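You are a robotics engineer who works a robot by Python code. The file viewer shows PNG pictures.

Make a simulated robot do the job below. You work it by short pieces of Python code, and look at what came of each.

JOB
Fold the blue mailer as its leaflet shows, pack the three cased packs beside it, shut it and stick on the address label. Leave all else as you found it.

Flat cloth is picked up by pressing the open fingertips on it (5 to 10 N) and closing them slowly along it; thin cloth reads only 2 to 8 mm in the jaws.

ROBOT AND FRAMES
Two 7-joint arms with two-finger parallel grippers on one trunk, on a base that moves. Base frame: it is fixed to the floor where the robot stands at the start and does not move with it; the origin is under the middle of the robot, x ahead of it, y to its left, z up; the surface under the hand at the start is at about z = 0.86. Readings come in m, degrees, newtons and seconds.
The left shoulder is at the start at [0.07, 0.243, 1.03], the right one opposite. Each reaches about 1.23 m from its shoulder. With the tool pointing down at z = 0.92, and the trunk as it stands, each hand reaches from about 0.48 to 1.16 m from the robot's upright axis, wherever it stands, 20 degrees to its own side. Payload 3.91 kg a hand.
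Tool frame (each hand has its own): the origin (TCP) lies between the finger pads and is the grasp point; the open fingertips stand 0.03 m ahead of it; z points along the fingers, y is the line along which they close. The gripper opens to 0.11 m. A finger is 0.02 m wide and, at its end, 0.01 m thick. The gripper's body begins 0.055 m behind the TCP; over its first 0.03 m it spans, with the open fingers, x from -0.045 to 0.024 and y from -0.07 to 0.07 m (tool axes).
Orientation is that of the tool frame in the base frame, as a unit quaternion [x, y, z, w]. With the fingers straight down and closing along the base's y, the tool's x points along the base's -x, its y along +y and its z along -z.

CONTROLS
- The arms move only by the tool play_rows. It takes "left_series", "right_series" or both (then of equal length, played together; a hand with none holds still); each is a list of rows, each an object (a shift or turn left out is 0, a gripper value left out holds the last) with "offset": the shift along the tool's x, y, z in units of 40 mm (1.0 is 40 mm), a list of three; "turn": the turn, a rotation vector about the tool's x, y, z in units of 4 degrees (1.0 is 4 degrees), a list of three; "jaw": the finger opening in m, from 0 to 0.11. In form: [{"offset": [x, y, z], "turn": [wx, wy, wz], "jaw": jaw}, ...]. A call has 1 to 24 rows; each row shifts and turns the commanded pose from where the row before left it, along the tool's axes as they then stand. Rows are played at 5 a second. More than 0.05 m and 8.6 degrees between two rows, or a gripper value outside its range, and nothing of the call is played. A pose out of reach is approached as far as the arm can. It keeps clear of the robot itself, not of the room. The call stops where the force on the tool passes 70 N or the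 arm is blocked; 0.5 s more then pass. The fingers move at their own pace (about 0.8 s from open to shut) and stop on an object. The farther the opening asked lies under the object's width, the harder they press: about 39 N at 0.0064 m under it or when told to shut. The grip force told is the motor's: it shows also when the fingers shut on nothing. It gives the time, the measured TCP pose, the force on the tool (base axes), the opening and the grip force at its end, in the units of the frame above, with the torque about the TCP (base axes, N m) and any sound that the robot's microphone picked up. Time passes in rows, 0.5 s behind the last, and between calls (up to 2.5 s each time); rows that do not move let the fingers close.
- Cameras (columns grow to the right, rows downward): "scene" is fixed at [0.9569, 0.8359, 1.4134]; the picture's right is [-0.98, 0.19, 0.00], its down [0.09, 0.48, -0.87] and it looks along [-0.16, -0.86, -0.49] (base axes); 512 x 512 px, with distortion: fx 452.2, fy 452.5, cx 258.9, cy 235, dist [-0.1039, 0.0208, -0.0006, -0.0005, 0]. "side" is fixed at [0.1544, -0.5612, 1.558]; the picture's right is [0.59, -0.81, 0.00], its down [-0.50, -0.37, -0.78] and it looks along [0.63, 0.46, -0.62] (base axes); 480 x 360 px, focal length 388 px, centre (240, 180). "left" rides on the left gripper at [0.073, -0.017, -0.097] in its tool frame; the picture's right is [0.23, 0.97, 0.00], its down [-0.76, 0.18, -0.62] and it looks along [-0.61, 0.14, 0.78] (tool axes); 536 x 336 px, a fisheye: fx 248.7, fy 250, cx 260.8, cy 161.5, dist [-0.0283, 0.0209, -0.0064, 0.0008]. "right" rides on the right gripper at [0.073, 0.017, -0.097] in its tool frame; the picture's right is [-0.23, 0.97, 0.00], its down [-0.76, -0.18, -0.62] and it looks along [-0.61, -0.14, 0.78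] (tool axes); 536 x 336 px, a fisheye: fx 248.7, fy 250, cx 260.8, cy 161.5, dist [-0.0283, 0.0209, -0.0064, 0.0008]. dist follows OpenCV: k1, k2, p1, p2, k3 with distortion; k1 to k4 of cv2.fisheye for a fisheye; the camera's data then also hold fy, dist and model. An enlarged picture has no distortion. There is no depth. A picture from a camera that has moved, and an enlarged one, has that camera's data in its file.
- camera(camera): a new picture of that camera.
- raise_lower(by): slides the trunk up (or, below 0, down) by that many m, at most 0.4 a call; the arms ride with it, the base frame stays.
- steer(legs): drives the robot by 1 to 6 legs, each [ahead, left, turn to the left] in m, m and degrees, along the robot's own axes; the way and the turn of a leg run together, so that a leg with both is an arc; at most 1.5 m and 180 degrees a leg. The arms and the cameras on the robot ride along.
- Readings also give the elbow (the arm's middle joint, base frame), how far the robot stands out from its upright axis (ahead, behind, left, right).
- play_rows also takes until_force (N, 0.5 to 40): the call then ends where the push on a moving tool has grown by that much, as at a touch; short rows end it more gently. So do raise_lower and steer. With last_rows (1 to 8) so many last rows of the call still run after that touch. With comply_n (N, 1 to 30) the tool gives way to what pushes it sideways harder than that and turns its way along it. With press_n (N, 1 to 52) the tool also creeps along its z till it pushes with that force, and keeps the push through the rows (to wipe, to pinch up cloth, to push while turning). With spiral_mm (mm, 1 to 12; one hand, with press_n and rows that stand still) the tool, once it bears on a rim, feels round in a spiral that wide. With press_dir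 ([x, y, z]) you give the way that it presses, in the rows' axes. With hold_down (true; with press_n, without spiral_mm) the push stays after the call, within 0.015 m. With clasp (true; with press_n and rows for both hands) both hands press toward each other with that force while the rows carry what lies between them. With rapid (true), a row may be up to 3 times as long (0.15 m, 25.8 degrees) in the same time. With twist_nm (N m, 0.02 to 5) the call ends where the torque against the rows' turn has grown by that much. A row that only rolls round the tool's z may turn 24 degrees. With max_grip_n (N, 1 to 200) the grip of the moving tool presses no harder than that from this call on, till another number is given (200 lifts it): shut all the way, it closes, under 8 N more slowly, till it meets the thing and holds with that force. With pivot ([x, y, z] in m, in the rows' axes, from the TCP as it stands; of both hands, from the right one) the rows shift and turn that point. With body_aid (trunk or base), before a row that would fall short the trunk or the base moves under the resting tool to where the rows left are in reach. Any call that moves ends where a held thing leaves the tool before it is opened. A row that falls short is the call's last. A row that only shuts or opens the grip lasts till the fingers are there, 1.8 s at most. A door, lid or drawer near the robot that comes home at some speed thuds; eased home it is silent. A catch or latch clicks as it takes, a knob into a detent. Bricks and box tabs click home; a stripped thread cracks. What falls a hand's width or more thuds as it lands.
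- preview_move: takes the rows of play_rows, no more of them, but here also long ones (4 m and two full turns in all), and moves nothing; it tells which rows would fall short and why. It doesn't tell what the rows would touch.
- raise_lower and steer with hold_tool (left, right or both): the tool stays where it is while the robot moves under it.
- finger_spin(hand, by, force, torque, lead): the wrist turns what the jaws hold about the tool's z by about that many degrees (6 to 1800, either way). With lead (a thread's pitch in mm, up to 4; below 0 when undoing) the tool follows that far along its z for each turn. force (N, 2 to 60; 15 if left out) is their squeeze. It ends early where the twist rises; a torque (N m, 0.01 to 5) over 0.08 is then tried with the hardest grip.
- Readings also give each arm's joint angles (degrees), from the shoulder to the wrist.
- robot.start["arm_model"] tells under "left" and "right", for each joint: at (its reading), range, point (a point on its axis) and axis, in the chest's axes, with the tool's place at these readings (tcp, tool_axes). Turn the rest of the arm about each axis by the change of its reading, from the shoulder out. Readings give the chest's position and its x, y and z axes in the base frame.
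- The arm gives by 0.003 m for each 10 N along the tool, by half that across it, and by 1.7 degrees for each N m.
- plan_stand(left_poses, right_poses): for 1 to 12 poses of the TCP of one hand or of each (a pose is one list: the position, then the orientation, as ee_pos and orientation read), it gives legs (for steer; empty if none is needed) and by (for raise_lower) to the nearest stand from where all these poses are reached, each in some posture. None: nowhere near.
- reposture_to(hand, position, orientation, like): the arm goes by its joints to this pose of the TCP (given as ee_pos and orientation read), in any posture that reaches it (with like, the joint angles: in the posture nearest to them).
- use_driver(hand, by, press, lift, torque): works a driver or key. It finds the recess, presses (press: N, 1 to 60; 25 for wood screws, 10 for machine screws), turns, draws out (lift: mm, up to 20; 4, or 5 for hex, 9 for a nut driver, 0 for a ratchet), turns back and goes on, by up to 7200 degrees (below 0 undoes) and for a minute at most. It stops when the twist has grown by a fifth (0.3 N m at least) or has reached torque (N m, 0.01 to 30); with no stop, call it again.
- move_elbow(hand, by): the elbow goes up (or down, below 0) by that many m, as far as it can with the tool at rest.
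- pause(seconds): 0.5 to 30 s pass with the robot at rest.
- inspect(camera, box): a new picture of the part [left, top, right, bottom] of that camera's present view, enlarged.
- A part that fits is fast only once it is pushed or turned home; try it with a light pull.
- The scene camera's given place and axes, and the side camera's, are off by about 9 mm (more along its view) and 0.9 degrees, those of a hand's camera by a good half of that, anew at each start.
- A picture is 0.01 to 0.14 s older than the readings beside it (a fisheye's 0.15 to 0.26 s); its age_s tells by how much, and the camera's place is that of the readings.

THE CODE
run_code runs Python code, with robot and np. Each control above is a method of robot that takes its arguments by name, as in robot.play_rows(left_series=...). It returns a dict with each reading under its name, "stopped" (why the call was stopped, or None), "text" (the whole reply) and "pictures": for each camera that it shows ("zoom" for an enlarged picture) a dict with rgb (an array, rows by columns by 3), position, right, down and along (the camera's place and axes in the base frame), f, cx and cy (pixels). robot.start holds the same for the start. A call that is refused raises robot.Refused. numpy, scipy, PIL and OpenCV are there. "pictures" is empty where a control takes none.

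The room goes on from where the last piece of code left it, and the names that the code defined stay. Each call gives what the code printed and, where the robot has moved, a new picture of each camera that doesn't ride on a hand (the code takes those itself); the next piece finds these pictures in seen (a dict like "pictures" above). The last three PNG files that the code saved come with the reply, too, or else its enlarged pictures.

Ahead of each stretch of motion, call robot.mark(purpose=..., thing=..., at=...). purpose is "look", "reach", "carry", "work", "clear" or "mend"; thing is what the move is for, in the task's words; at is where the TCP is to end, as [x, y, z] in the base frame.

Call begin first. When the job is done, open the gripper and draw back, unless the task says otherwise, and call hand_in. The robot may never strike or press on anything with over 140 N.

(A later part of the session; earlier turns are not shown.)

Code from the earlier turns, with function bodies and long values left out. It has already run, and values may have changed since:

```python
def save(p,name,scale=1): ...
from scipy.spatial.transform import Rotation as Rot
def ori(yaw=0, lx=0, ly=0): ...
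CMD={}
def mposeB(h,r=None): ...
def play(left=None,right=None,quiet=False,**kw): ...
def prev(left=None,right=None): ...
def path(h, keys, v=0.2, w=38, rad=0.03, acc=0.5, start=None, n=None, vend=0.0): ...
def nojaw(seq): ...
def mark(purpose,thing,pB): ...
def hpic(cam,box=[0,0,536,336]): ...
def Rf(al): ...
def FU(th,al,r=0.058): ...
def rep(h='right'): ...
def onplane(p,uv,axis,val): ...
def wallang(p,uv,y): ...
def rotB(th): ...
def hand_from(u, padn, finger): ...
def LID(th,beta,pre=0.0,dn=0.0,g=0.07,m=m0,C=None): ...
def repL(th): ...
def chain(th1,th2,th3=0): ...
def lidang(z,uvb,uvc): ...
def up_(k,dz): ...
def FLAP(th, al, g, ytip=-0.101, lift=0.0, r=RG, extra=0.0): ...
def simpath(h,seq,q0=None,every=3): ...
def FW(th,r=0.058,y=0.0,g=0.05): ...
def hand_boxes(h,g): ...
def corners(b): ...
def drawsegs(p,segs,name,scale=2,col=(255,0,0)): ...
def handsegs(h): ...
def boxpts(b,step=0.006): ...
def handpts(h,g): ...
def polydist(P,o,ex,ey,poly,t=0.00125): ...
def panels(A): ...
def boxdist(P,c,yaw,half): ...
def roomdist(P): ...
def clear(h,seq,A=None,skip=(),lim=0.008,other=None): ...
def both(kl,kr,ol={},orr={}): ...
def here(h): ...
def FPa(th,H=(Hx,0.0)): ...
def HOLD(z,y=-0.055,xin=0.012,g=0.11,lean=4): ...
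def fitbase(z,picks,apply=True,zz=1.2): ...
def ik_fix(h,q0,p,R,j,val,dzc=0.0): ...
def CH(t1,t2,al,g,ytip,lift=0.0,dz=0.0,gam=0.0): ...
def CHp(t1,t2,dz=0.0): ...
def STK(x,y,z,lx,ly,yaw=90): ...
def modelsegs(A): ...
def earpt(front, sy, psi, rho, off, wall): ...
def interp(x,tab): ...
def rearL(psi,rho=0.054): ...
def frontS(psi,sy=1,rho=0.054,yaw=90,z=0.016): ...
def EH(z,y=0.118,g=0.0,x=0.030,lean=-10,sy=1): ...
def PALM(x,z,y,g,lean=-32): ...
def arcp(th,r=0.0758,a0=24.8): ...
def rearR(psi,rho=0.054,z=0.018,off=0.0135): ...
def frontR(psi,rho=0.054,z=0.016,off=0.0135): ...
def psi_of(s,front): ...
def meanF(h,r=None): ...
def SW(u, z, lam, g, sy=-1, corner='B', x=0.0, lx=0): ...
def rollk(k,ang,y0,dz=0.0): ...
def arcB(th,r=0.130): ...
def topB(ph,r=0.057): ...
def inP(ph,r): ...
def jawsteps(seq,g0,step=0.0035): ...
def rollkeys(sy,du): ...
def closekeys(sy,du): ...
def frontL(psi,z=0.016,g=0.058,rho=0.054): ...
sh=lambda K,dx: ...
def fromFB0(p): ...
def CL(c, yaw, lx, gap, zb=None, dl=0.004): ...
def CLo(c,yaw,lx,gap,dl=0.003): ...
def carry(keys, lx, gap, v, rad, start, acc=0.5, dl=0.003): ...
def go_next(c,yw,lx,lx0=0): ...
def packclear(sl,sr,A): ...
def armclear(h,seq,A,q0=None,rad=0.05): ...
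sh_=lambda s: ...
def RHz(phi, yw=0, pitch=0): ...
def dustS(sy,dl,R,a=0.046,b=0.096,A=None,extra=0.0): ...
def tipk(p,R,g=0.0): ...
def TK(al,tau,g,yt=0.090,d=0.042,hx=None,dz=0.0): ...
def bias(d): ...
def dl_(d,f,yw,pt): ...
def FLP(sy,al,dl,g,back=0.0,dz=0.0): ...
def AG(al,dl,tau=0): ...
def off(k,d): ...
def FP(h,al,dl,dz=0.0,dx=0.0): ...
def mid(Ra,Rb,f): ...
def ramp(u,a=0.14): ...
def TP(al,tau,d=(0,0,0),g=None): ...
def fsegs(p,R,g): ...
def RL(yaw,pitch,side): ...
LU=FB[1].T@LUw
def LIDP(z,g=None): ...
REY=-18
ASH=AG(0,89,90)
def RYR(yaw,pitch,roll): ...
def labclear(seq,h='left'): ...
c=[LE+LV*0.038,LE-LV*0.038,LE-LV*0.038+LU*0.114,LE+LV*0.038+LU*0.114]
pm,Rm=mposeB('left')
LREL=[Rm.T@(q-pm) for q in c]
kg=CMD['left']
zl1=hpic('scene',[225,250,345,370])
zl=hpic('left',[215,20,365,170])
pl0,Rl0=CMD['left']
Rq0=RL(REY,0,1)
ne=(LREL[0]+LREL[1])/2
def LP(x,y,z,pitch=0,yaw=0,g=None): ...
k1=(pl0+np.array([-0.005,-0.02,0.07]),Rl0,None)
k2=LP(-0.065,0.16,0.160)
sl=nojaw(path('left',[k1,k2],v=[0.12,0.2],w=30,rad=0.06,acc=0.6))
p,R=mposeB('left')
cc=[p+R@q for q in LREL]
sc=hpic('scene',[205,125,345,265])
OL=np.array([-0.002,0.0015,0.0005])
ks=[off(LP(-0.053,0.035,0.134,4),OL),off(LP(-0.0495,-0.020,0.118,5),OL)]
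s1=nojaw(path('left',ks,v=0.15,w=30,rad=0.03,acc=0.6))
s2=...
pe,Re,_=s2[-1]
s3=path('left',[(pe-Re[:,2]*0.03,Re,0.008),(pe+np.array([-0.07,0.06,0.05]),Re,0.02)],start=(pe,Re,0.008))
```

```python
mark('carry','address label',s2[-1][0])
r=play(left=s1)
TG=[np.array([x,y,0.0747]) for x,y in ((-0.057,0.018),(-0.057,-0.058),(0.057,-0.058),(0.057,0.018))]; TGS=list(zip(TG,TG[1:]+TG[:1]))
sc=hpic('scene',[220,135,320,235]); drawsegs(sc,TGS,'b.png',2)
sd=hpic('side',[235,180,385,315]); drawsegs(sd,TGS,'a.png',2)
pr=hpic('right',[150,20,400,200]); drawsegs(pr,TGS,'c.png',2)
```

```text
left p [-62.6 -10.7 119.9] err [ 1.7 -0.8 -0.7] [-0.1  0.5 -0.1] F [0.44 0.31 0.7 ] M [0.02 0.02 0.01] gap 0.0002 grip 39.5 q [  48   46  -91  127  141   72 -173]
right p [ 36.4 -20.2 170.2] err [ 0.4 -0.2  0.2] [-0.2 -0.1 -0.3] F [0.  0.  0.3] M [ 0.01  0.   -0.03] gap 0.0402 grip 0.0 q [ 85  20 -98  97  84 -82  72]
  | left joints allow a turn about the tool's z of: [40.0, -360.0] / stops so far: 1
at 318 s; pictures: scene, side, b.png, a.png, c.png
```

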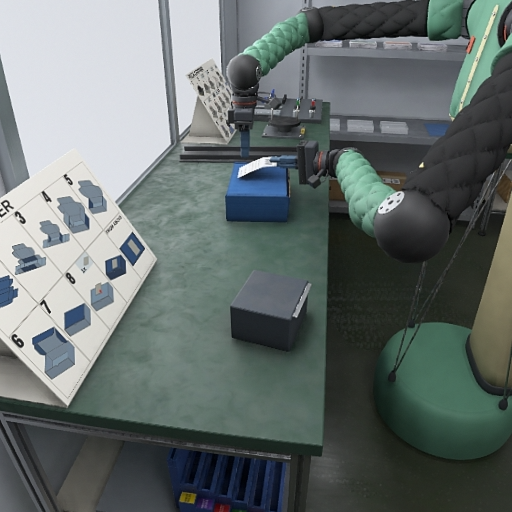

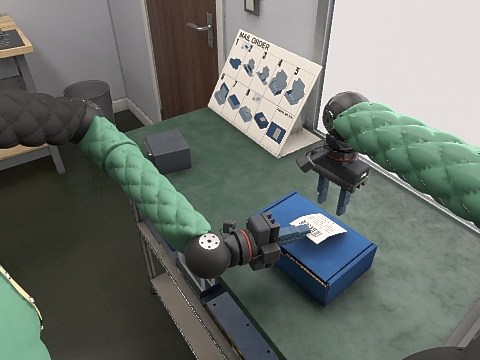

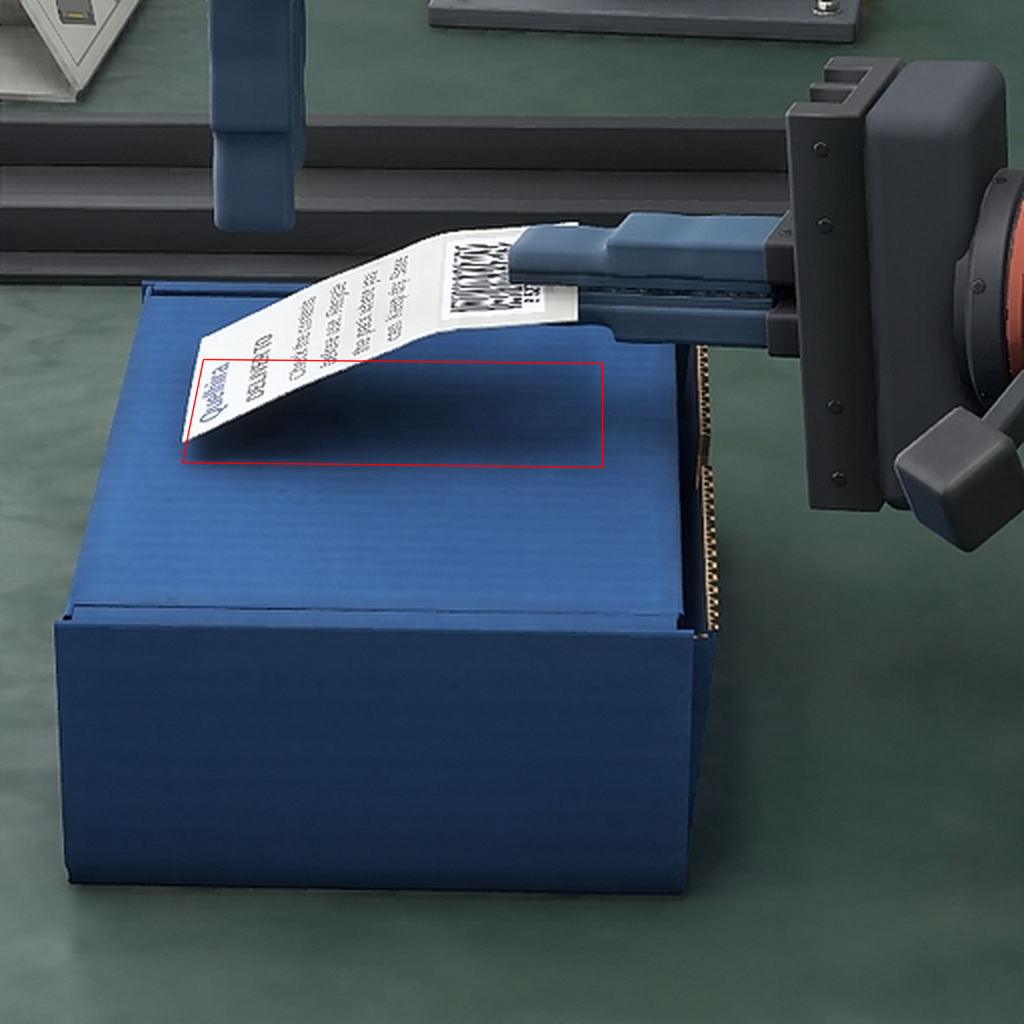

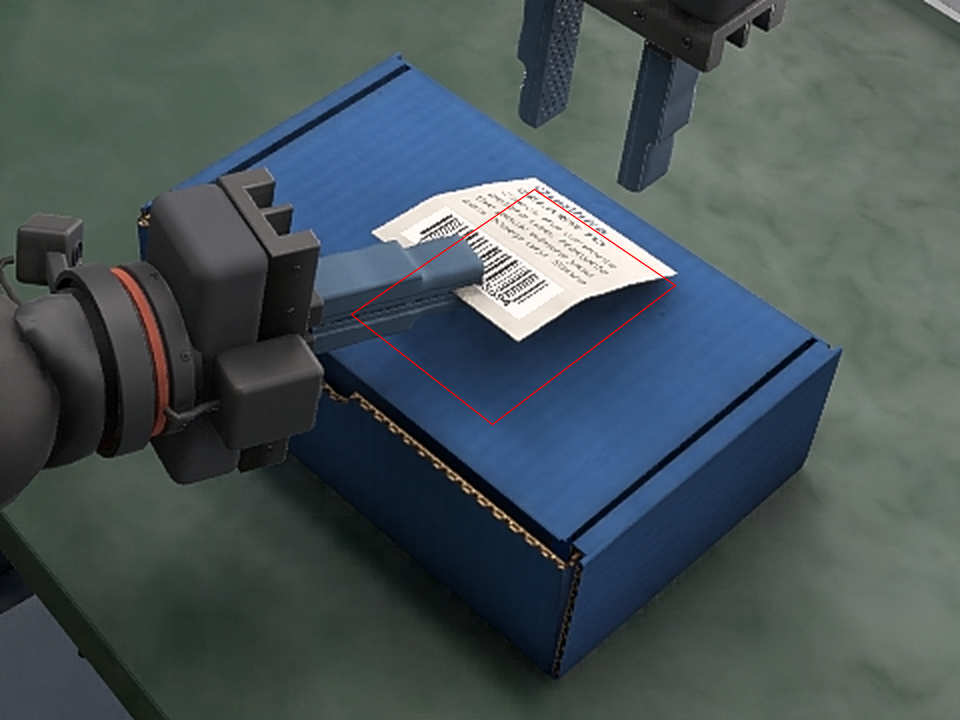

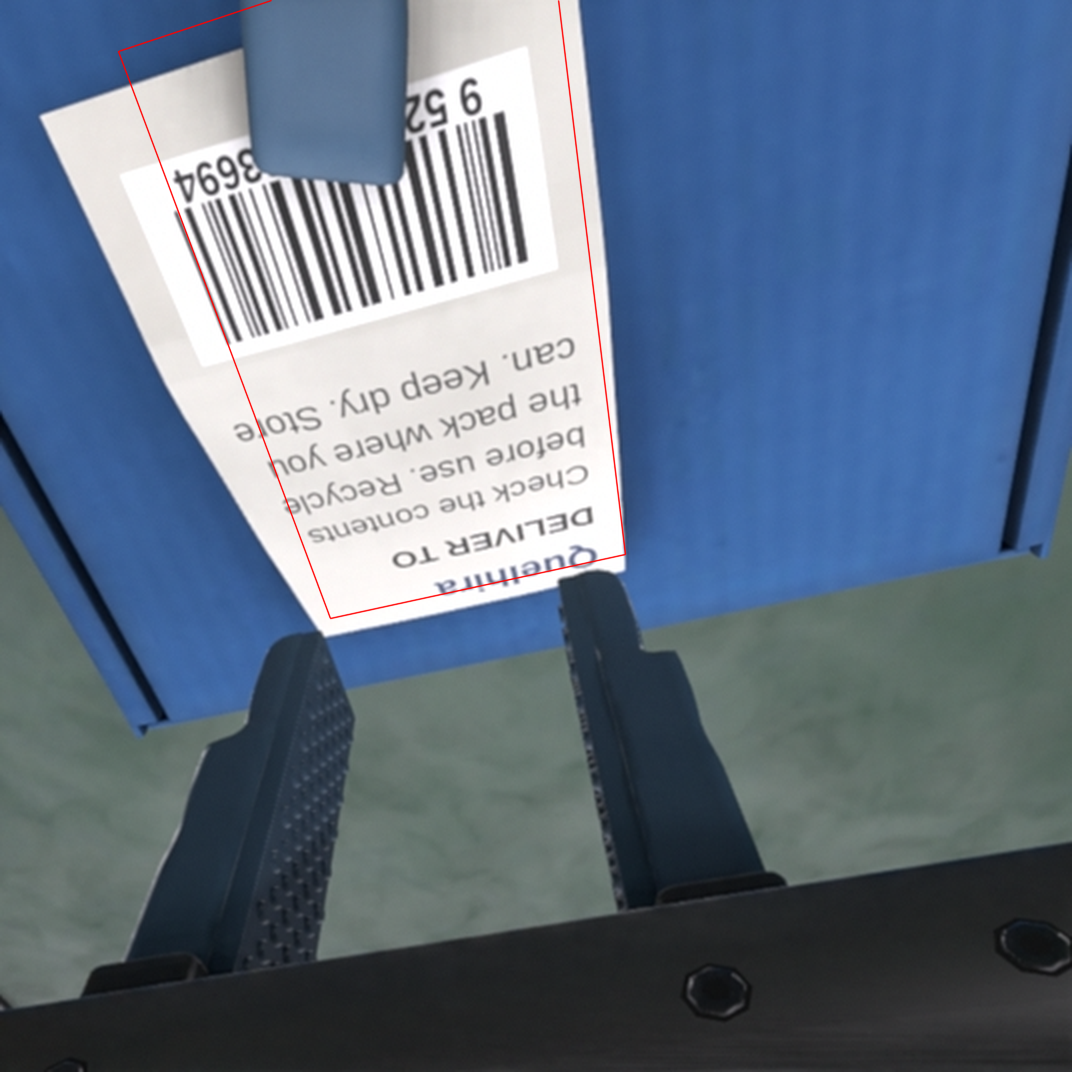

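```python
sl=s2+[s2[-1]]
sr=nojaw(path('right',[tipk([0.039,-0.020,0.092],ori(0),0.04)],v=0.06,acc=0.5,n=len(sl)))
mark('carry','address label',s2[-1][0])
r=play(left=sl,right=sr)
sc=hpic('scene',[220,135,320,235]); drawsegs(sc,TGS,'b.png',2)
sd=hpic('side',[265,180,385,290]); drawsegs(sd,TGS,'a.png',2)
pl=hpic('left',[200,0,370,170]); save(pl,'c.png',1.5)
```

```text
left p [-67.7 -11.1  98. ] err [ 1.6 -1.2  0.8] [ 0.1  0.6 -0.1] F [-0.13  0.58  0.1 ] M [-0.   -0.04  0.  ] gap 0.0002 grip 39.3 q [  53   46  -97  127  150   73 -170]
right p [ 38.8 -18.8 121.7] err [-0.2  1.2 -0.3] [-0.2 -0.1 -0.3] F [ 0.31 -0.44  0.3 ] M [0.04 0.01 0.02] gap 0.0402 grip 0.1 q [ 82  19 -99  95  81 -79  71]
  | left joints allow a turn about the tool's z of: [40.0, -360.0] / right joints allow a turn about the tool's z of: [100.0, -240.0] / stops so far: 1
at 320 s; pictures: scene, side, b.png, a.png, c.png
```

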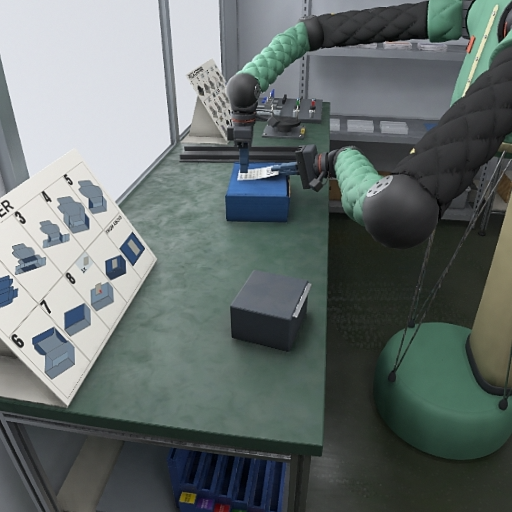

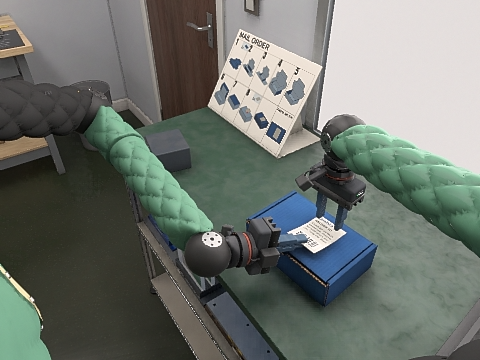

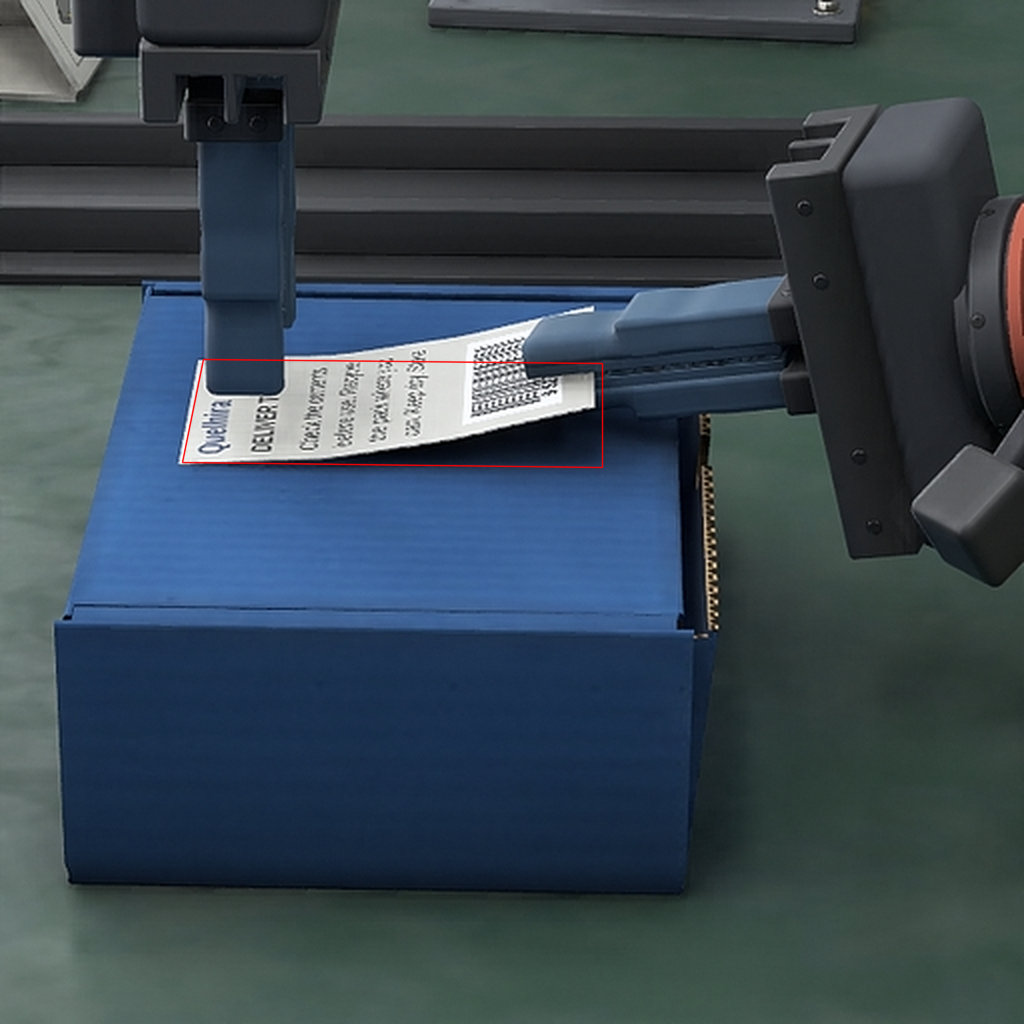

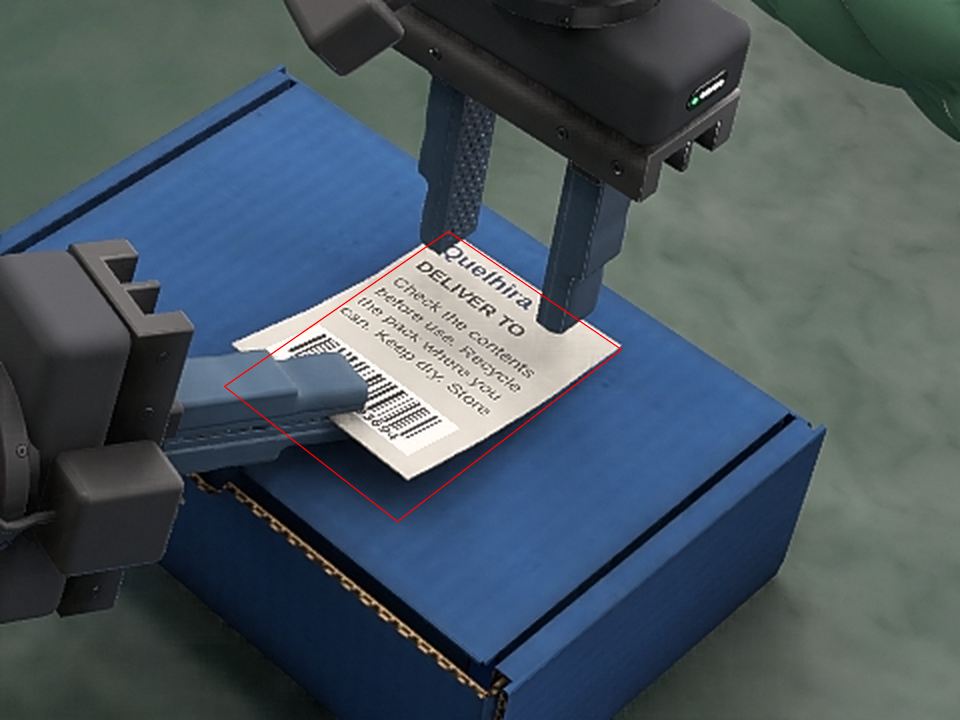

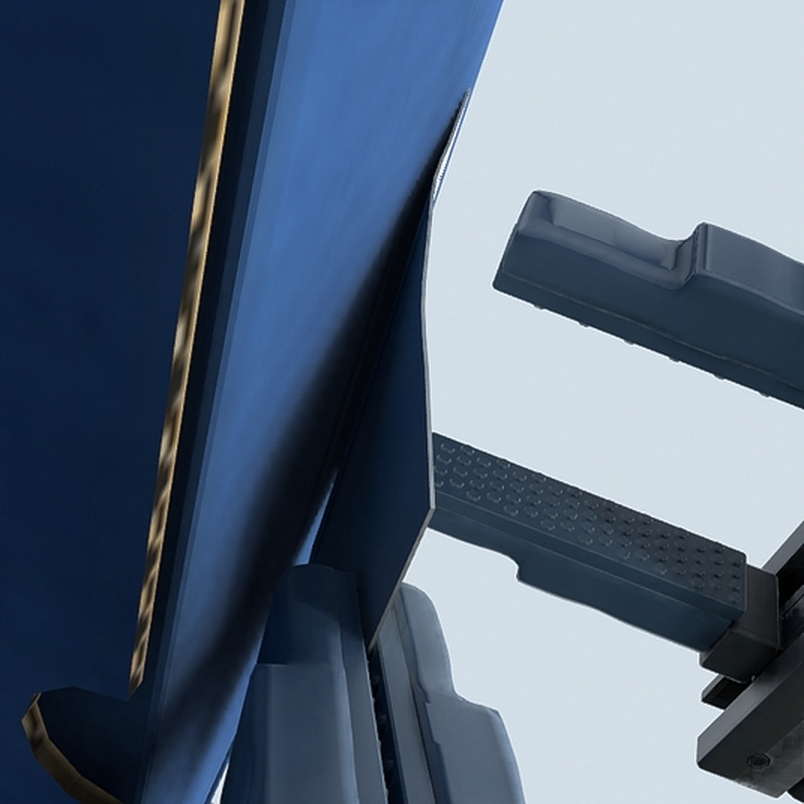

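```python
def PR(x,z,y=-0.021): return tipk([x,y,z],ori(0),None)
sr=[PR(0.039,z) for z in (0.088,0.083,0.079,0.0765,0.075,0.074,0.073,0.0722)]
mark('work','address label',sr[-1][0])
r=play(right=sr,until_force=8)
sc=hpic('scene',[220,135,320,235]); drawsegs(sc,TGS,'b.png',2)
pl=hpic('left',[200,0,370,170]); save(pl,'c.png',1.5)
```

```text
STOPPED: stopped in row 8 (right hand): the force on the tool changed by as much as was asked; the commanded pose now lies on the row's line, as far along as the tool got
left p [-67.4 -11.1  97.9] err [ 1.9 -1.3  0.7] [-0.   0.6  0. ] F [-0.67  0.67  0.  ] M [-0.01 -0.    0.01] gap 0.0002 grip 39.6 q [  53   46  -96  127  150   73 -170]
right p [ 38.5 -19.6 107.2] err [-0.5  1.4  5. ] [-0.1 -0.1 -0.3] F [-0.81 -0.49  3.1 ] M [ 0.04 -0.   -0.03] gap 0.04 grip 0.0 q [ 81  19 -99  94  80 -79  70]
  | right joints allow a turn about the tool's z of: [100.0, -240.0] / stops so far: 1 / stopped in row 8 (right hand): the force on the tool changed by as much as was asked; the commanded pose now lies on the row's line, as far along as the tool got
at 322 s; pictures: scene, side, b.png, c.png
```

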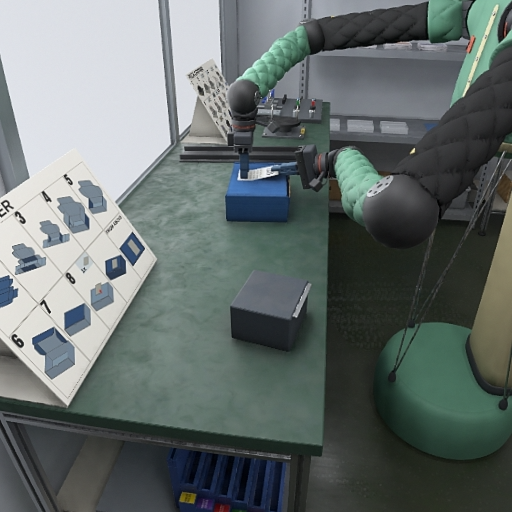

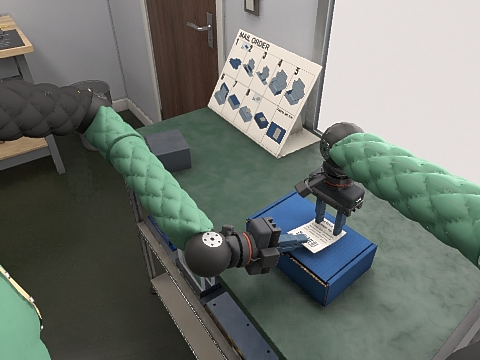

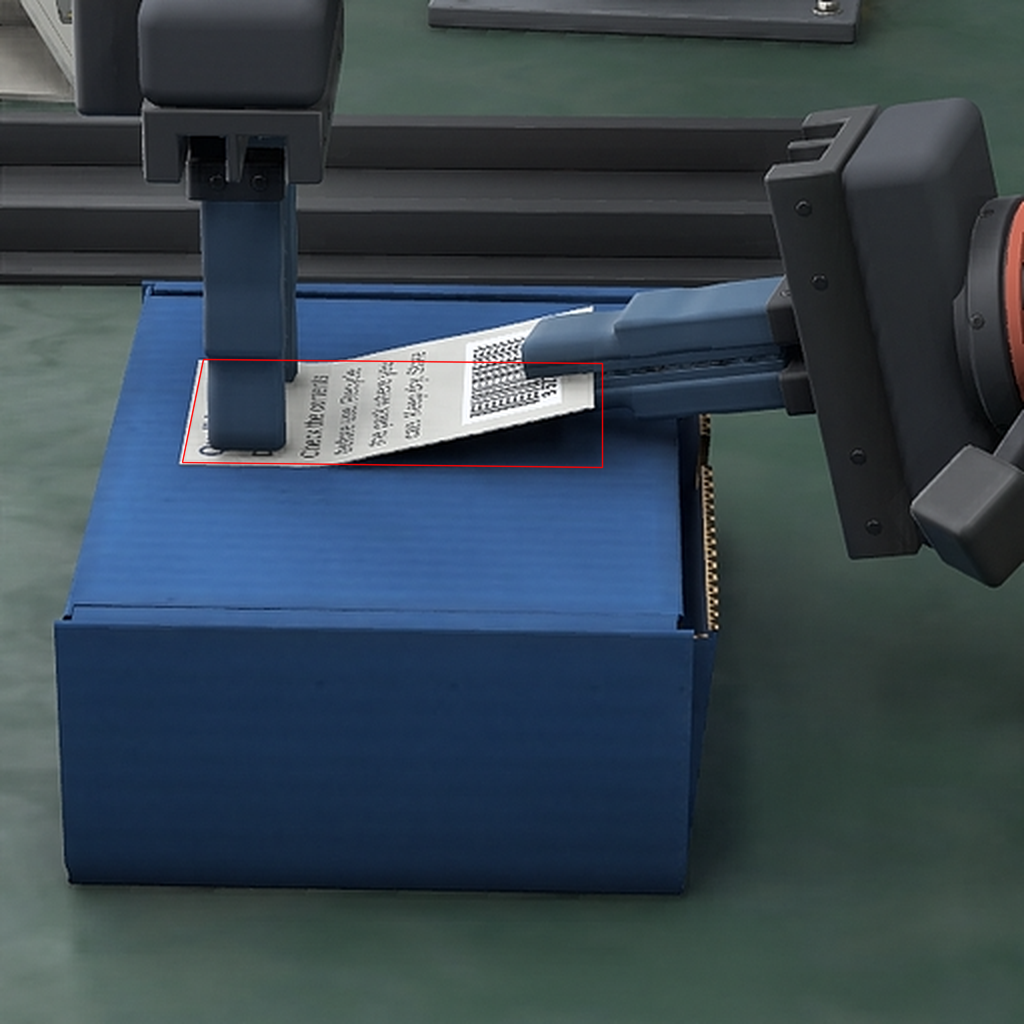

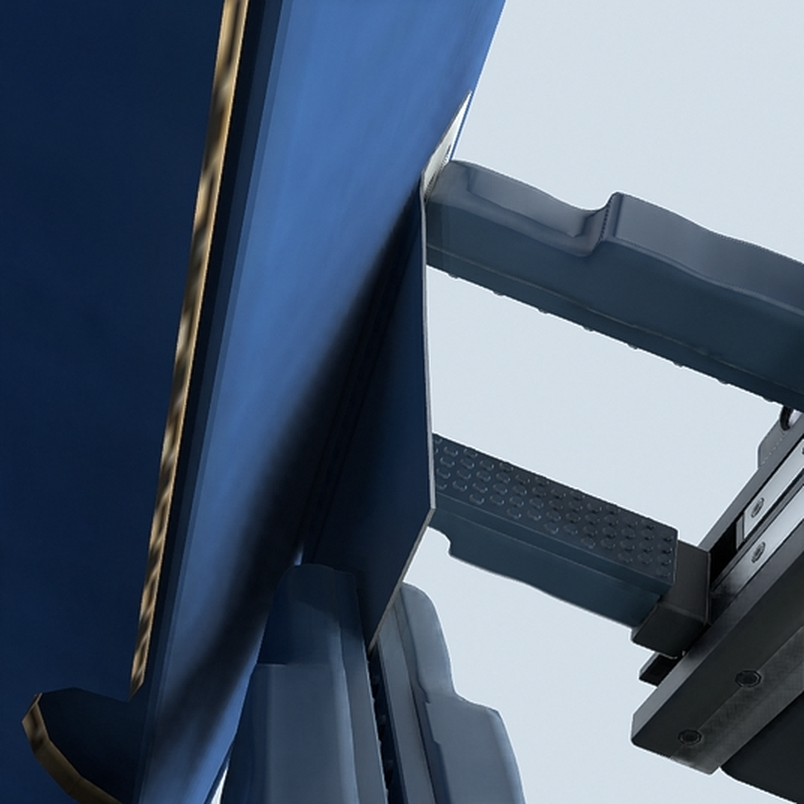

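```python
CMD['right']=(np.array([0.039,-0.021,0.1062]),ori(0))
pe,Re=CMD['left']
s3=path('left',[(pe-Re[:,2]*0.04,Re,0.007),(pe+np.array([-0.075,0.075,0.045]),Re,0.007),(pe+np.array([-0.085,0.17,0.085]),Re,0.06)],v=[0.08,0.15,0.15],rad=[0.012,0.04],start=(pe,Re,0.007))
s3=[(pe,Re,0.007)]+jawsteps(s3,0.007)
print(len(s3),[s[2] for s in s3]); simpath('left',s3,every=3); clear('left',s3,ASH,skip=('D','H','N'),other=here('right'),lim=0.012); prev(left=s3)
```

```text
13 [0.007, None, None, None, None, None, None, None, 0.022427087230608683, 0.03663554073170664, 0.04951497683913455, None, 0.06]
0 [-69. -10.  97.] [  58   45 -103  126  150   75 -166] err 0 0 elb [-0.23  0.53  0.27] wr [-0.24  0.05  0.14]
3 [-92.  -2. 103.] [  65   44 -111  129  150   79 -162] err 0 0 elb [-0.21  0.53  0.31] wr [-0.27  0.06  0.14]
6 [-132.   45.  131.] [  67   51 -115  136  148   80 -162] err 0 0 elb [-0.24  0.57  0.33] wr [-0.31  0.1   0.17]
9 [-150.  118.  165.] [  68   62 -116  142  145   74 -162] err 0 0 elb [-0.31  0.65  0.37] wr [-0.33  0.18  0.21]
11 [-154.  155.  180.] [  68   69 -114  144  145   69 -162] err 4 0 elb [-0.35  0.68  0.4 ] wr [-0.33  0.22  0.22]
12 [-154.  160.  182.] [  67   70 -113  144  145   68 -162] err 6 1 elb [-0.36  0.69  0.4 ] wr [-0.33  0.22  0.22]
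clear left {'f/fing': (np.float64(7.7), 1), 'lid/fing': (np.float64(2.3), 0), 'lid/tip': (np.float64(1.7), 0), 'tuck/fing': (np.float64(5.5), 0), 'tuck/tip': (np.float64(10.5), 2)}
preview: left hand would fall short: row 13 (row 13: joint 4 at its end (1 is at the shoulder); short by 0.006 m and 0.0 degrees; the last pose is in reach with the trunk moved by 0.05 m; with body_aid the robot looks for a place from which the rows are in reach)
at 322 s; pictures: scene, side
```

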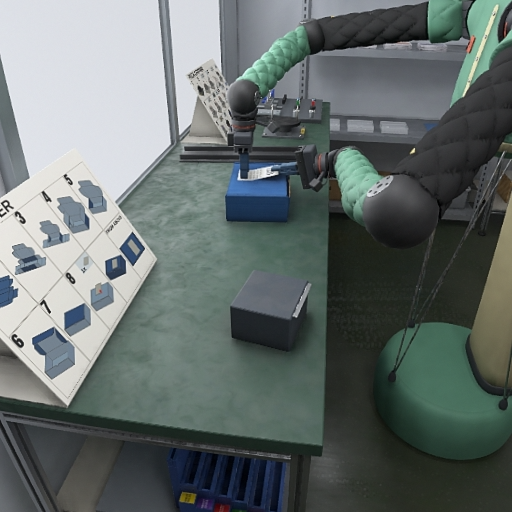

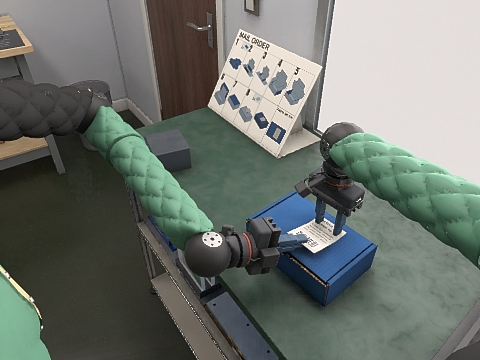

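```python
Rf=RL(-42,13,1)
s3=path('left',[(pe-Re[:,2]*0.04,Re,0.007),(pe+np.array([-0.068,0.075,0.04]),Re,0.007),(np.array([-0.135,0.26,0.175]),Rf,0.08)],v=[0.08,0.15,0.2],rad=[0.012,0.04],start=(pe,Re,0.007))
s3=[(pe,Re,0.007)]+jawsteps(s3,0.007)
simpath('left',s3,every=3); clear('left',s3,ASH,skip=('D','H','N'),other=here('right'),lim=0.012); pv=prev(left=s3)
assert 'every row is in reach' in pv['text']
mark('clear','address label',s3[-1][0])
r=play(left=s3)
sd=hpic('side',[235,180,385,315]); drawsegs(sd,TGS,'a.png',2)
sc=hpic('scene',[220,135,320,235]); drawsegs(sc,TGS,'b.png',2)
```

```text
0 [-69. -10.  97.] [  58   45 -103  126  150   75 -166] err 0 0 elb [-0.23  0.53  0.27] wr [-0.24  0.05  0.14]
3 [-93.  -2. 103.] [  65   44 -111  129  150   79 -162] err 0 0 elb [-0.21  0.53  0.31] wr [-0.27  0.06  0.15]
6 [-130.   53.  130.] [  67   52 -115  137  147   79 -161] err 0 0 elb [-0.24  0.58  0.34] wr [-0.31  0.11  0.17]
9 [-136.  159.  155.] [  71   72 -117  139  138   52 -159] err 0 0 elb [-0.37  0.7   0.41] wr [-0.3   0.25  0.2 ]
12 [-135.  253.  174.] [  62   88 -104  136  116   24 -142] err 0 0 elb [-0.5   0.75  0.46] wr [-0.27  0.37  0.22]
13 [-135.  260.  175.] [  59   89 -100  135  113   23 -138] err 0 0 elb [-0.51  0.75  0.46] wr [-0.27  0.38  0.22]
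clear left {'f/fing': (np.float64(7.7), 0), 'lid/fing': (np.float64(2.3), 0), 'lid/tip': (np.float64(1.7), 0), 'tuck/fing': (np.float64(5.5), 0), 'tuck/tip': (np.float64(10.5), 3)}
preview: every row is in reach
left p [-132.1  258.3  175.7] err [ 2.9 -1.7  0.7] [-0.   0.9  0.3] F [0.05 0.22 0.2 ] M [0.01 0.   0.  ] gap 0.0803 grip 0.0 q [  54   89  -95  136  116   22 -141]
right p [ 38.2 -19.8 107. ] err [-0.8  1.2  0.8] [-0.2 -0.1 -0.3] F [-0.54 -0.33  0.7 ] M [0.02 0.02 0.02] gap 0.04 grip 0.0 q [ 81  19 -99  94  80 -78  70]
  | left joints allow a turn about the tool's z of: [30.0, -310.0] / stops so far: 1
at 326 s; pictures: scene, side, a.png, b.png
```

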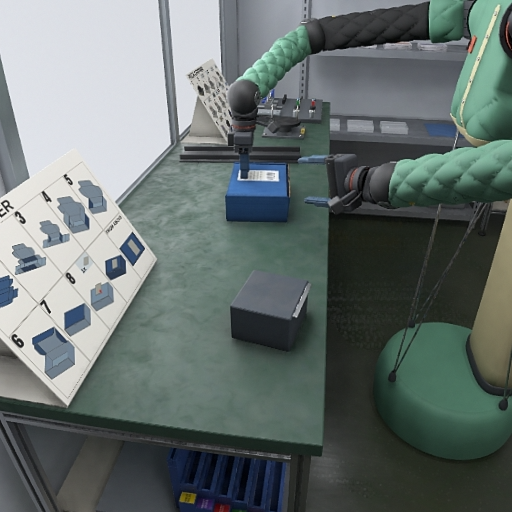

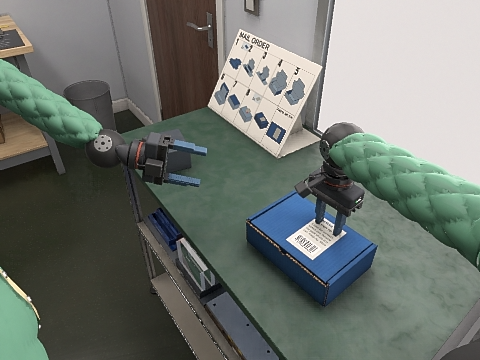

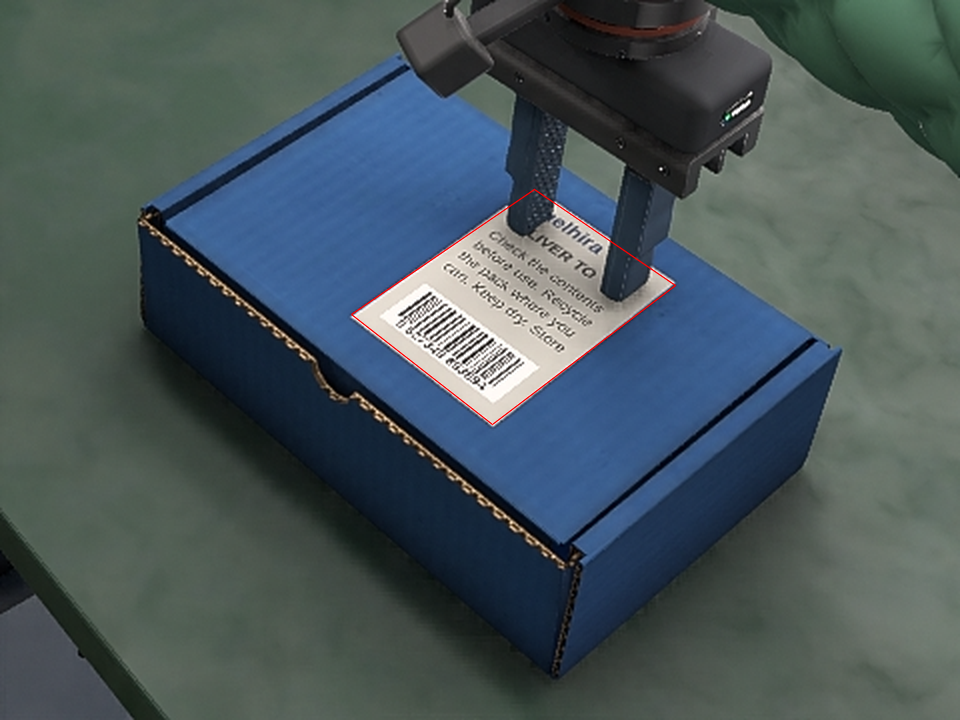

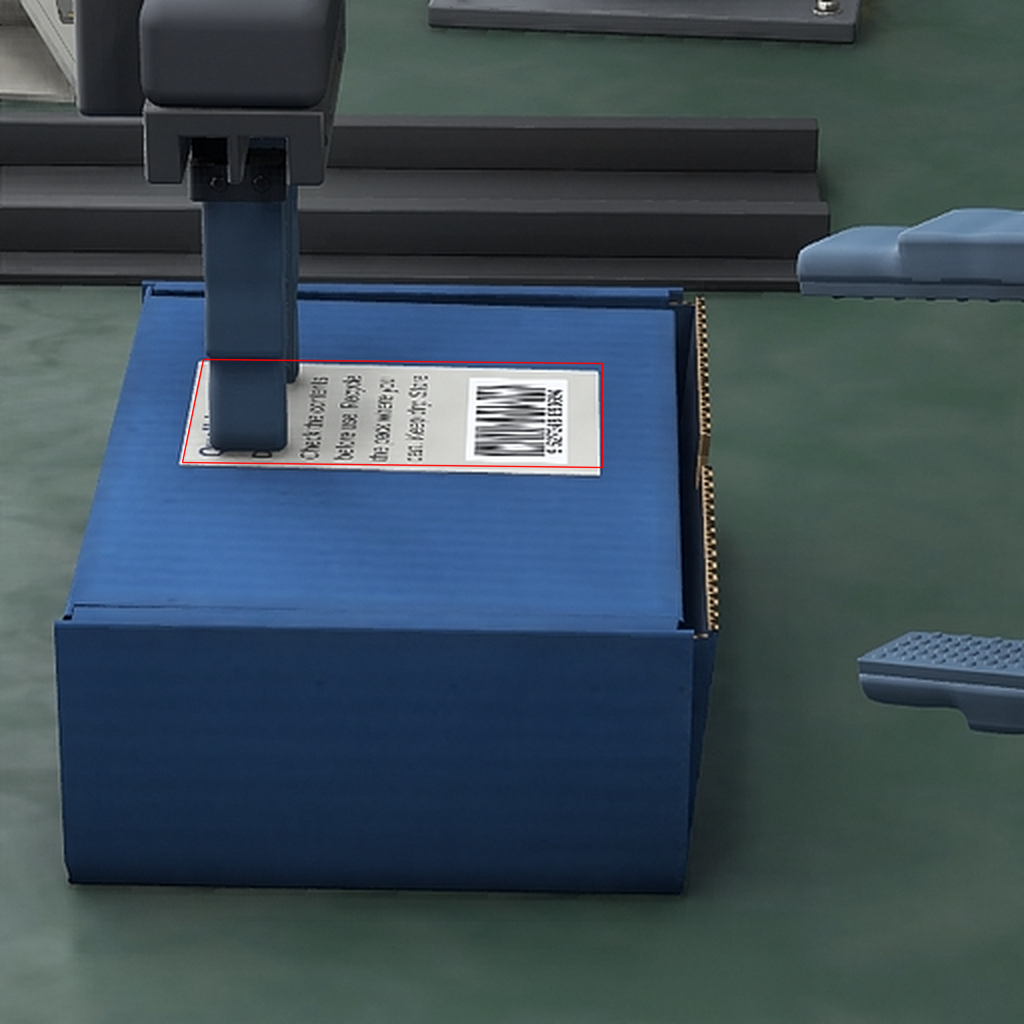

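```python
def dab(x,z,zup=0.087):
    p0=CMD['right'][0]; t0=p0+np.array([0,0,-0.03])
    s=nojaw(path('right',[PR(t0[0],zup),PR(x,zup),PR(x,z+0.006)],v=[0.06,0.1,0.05],rad=[0.007,0.005],acc=0.3))
    return s[:-1]+[PR(x,z+0.005),PR(x,z+0.002),PR(x,z),PR(x,z)]
sr=dab(0.0,0.072); print([np.round(s[0]*1000,1).tolist() for s in sr])
mark('work','address label',sr[-1][0])
r=play(right=sr); print(meanF('right'))
sc=hpic('scene',[220,135,320,235]); drawsegs(sc,TGS,'b.png',2)
```

```text
[[39.0, -21.0, 110.2], [29.3, -21.0, 117.0], [9.3, -21.0, 117.0], [0.0, -21.0, 111.3], [0.0, -21.0, 107.0], [0.0, -21.0, 104.0], [0.0, -21.0, 102.0], [0.0, -21.0, 102.0]]
left p [-132.8  259.2  176.7] err [ 2.2 -0.8  1.7] [-0.   0.9  0.3] F [-0.45 -0.72  0.2 ] M [-0.01  0.01  0.  ] gap 0.0803 grip 0.1 q [  54   89  -95  136  116   22 -141]
right p [  0.7 -19.6 104.6] err [0.7 1.4 2.6] [-0.1 -0.2 -0.2] F [2.55 0.07 5.1 ] M [ 0.07 -0.08 -0.02] gap 0.04 grip 0.1 q [ 80  21 -99 100  78 -79  74]
  | right joints allow a turn about the tool's z of: [100.0, -240.0] / stops so far: 1
[2.55 0.07 5.1 ]
at 327 s; pictures: scene, side, b.png
```

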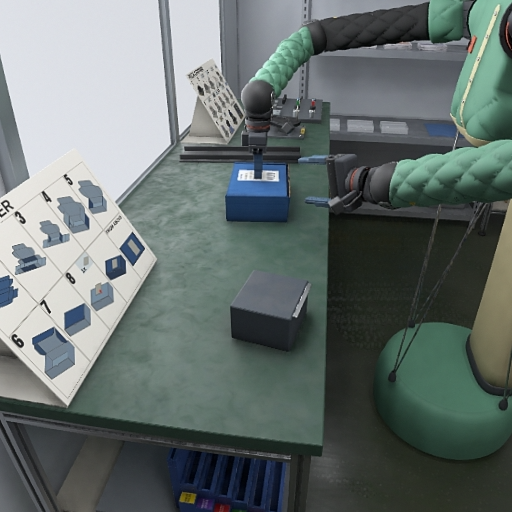

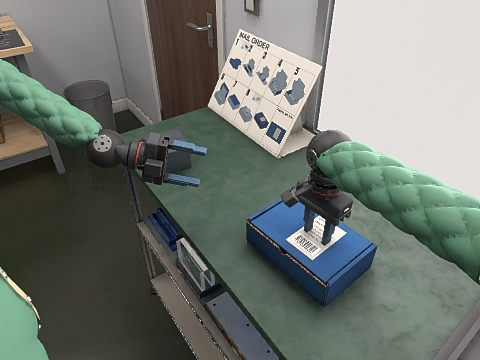

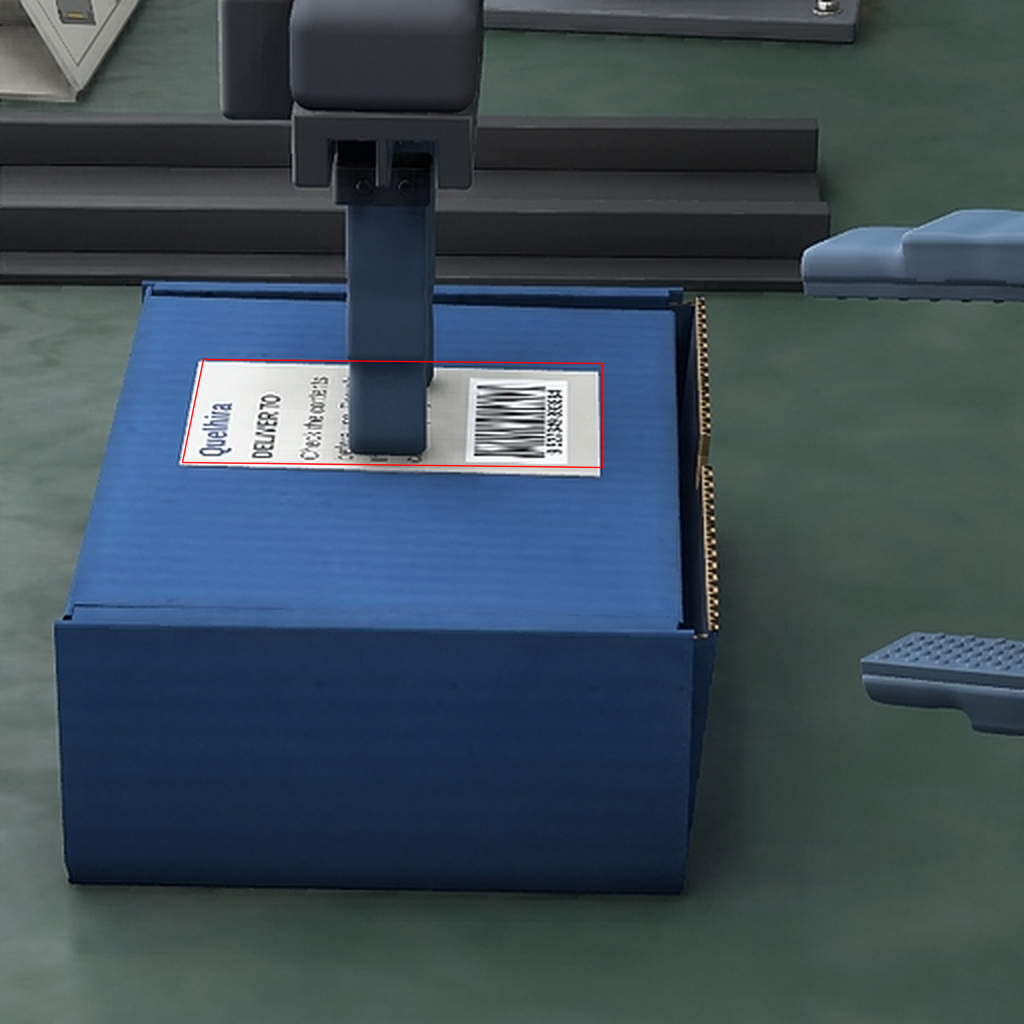

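```python
mark('work','address label',PR(0.0,0.0698)[0])
r=play(right=[PR(0.0,0.0705),PR(0.0,0.0698),PR(0.0,0.0698)])
sr=dab(-0.039,0.0685,0.085)
mark('work','address label',sr[-1][0])
r=play(right=sr+[sr[-1]])
sc=hpic('scene',[220,135,320,235]); drawsegs(sc,TGS,'b.png',2)
```

```text
left p [-132.7  259.4  176.9] err [ 2.3 -0.6  1.9] [-0.   0.9  0.3] F [0.69 0.57 0.6 ] M [0.01 0.02 0.06] gap 0.0803 grip 0.1 q [  54   89  -95  136  116   22 -141]
right p [  0.8 -20.6 104.7] err [0.8 0.4 4.9] [-0.1 -0.2 -0.3] F [ 1.68 -1.05  9.9 ] M [ 0.06 -0.18 -0.04] gap 0.04 grip 0.0 q [ 80  21 -99  99  78 -79  74]
  | right joints allow a turn about the tool's z of: [100.0, -240.0] / stops so far: 1
left p [-132.7  259.6  176.7] err [ 2.3 -0.4  1.7] [-0.   0.9  0.3] F [-0.12  0.08  0.9 ] M [-0.03 -0.02  0.02] gap 0.0803 grip 0.1 q [  54   89  -95  136  115   22 -141]
right p [-39.1 -19.7 103.5] err [-0.1  1.3  5. ] [-0.1 -0.2 -0.2] F [-2.08  1.47 12.  ] M [ 0.11 -0.06 -0.06] gap 0.0399 grip 0.5 q [  80   22 -100  104   77  -79   78]
  | right joints allow a turn about the tool's z of: [100.0, -250.0] / stops so far: 1
at 330 s; pictures: scene, side, b.png
```

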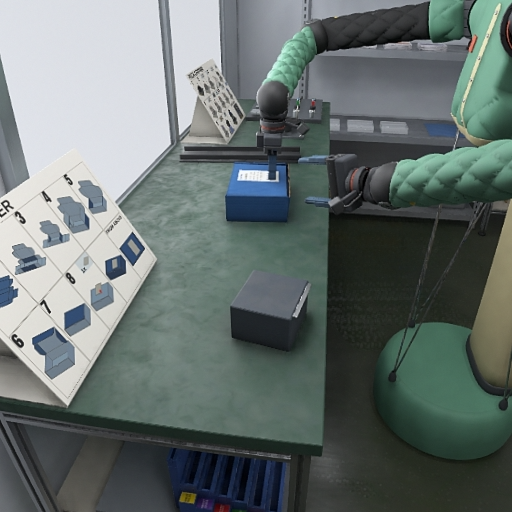

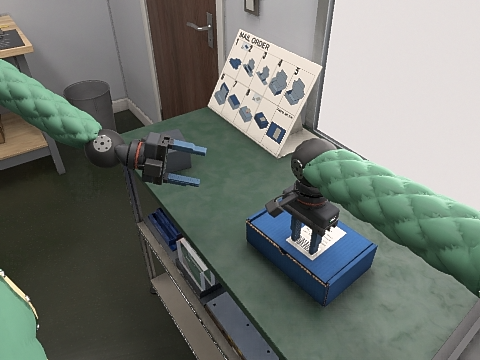

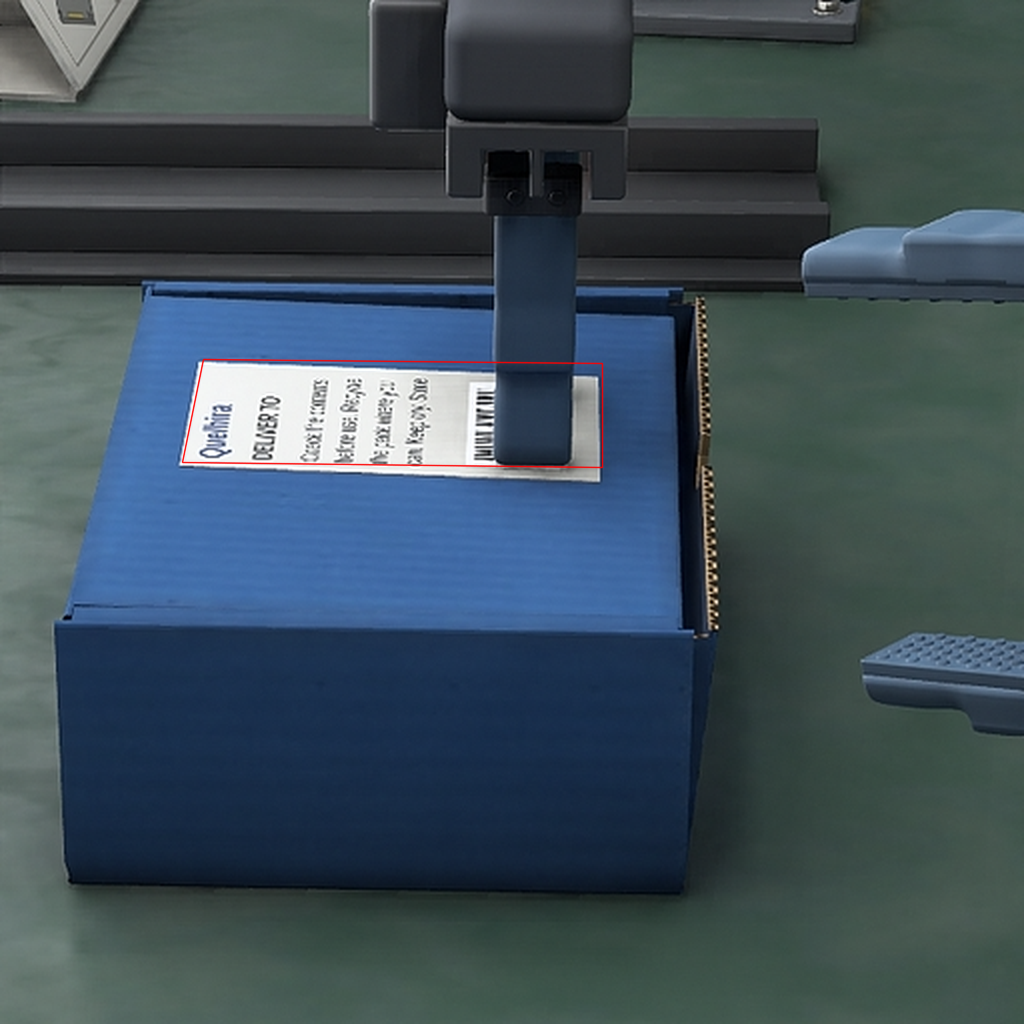

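```python
ke=tipk([-0.09,-0.20,0.20],ori(0),0.08)
sr=jawsteps(path('right',[(PR(-0.039,0.125)[0],ori(0),0.04),ke],v=[0.09,0.18],rad=0.03,acc=0.5),0.04)
clear('right',sr,ASH,skip=('D','H','N'),other=here('left'),lim=0.012); pv=prev(right=sr)
assert 'every row is in reach' in pv['text']
mark('clear','mailer',ke[0])
r=play(right=sr)
sd=hpic('side',[235,180,385,315]); save(sd,'a.png',2)
sc=hpic('scene',[215,145,305,235]); save(sc,'b.png',2)
pl=hpic('left'); pr=hpic('right'); save(np.vstack([pl['rgb'],pr['rgb']]),'c.png',1)
```

```text
clear right {'lid/tip': (np.float64(0.5), 0)}
preview: every row is in reach
left p [-133.7  257.9  176.6] err [ 1.3 -2.1  1.6] [-0.   0.9  0.3] F [-0.58  0.28  0.3 ] M [-0.01 -0.03 -0.01] gap 0.0803 grip 0.1 q [  54   89  -95  136  115   22 -140]
right p [ -88.7 -198.9  230.8] err [1.3 1.1 0.8] [ 0.1  0.5 -0.2] F [-0.26  0.25  0.1 ] M [-0.    0.01 -0.02] gap 0.0802 grip 0.0 q [ 88  44 -97 121  85 -84  71]
  | right joints allow a turn about the tool's z of: [100.0, -240.0] / stops so far: 1
at 333 s; pictures: scene, side, a.png, b.png, c.png
```

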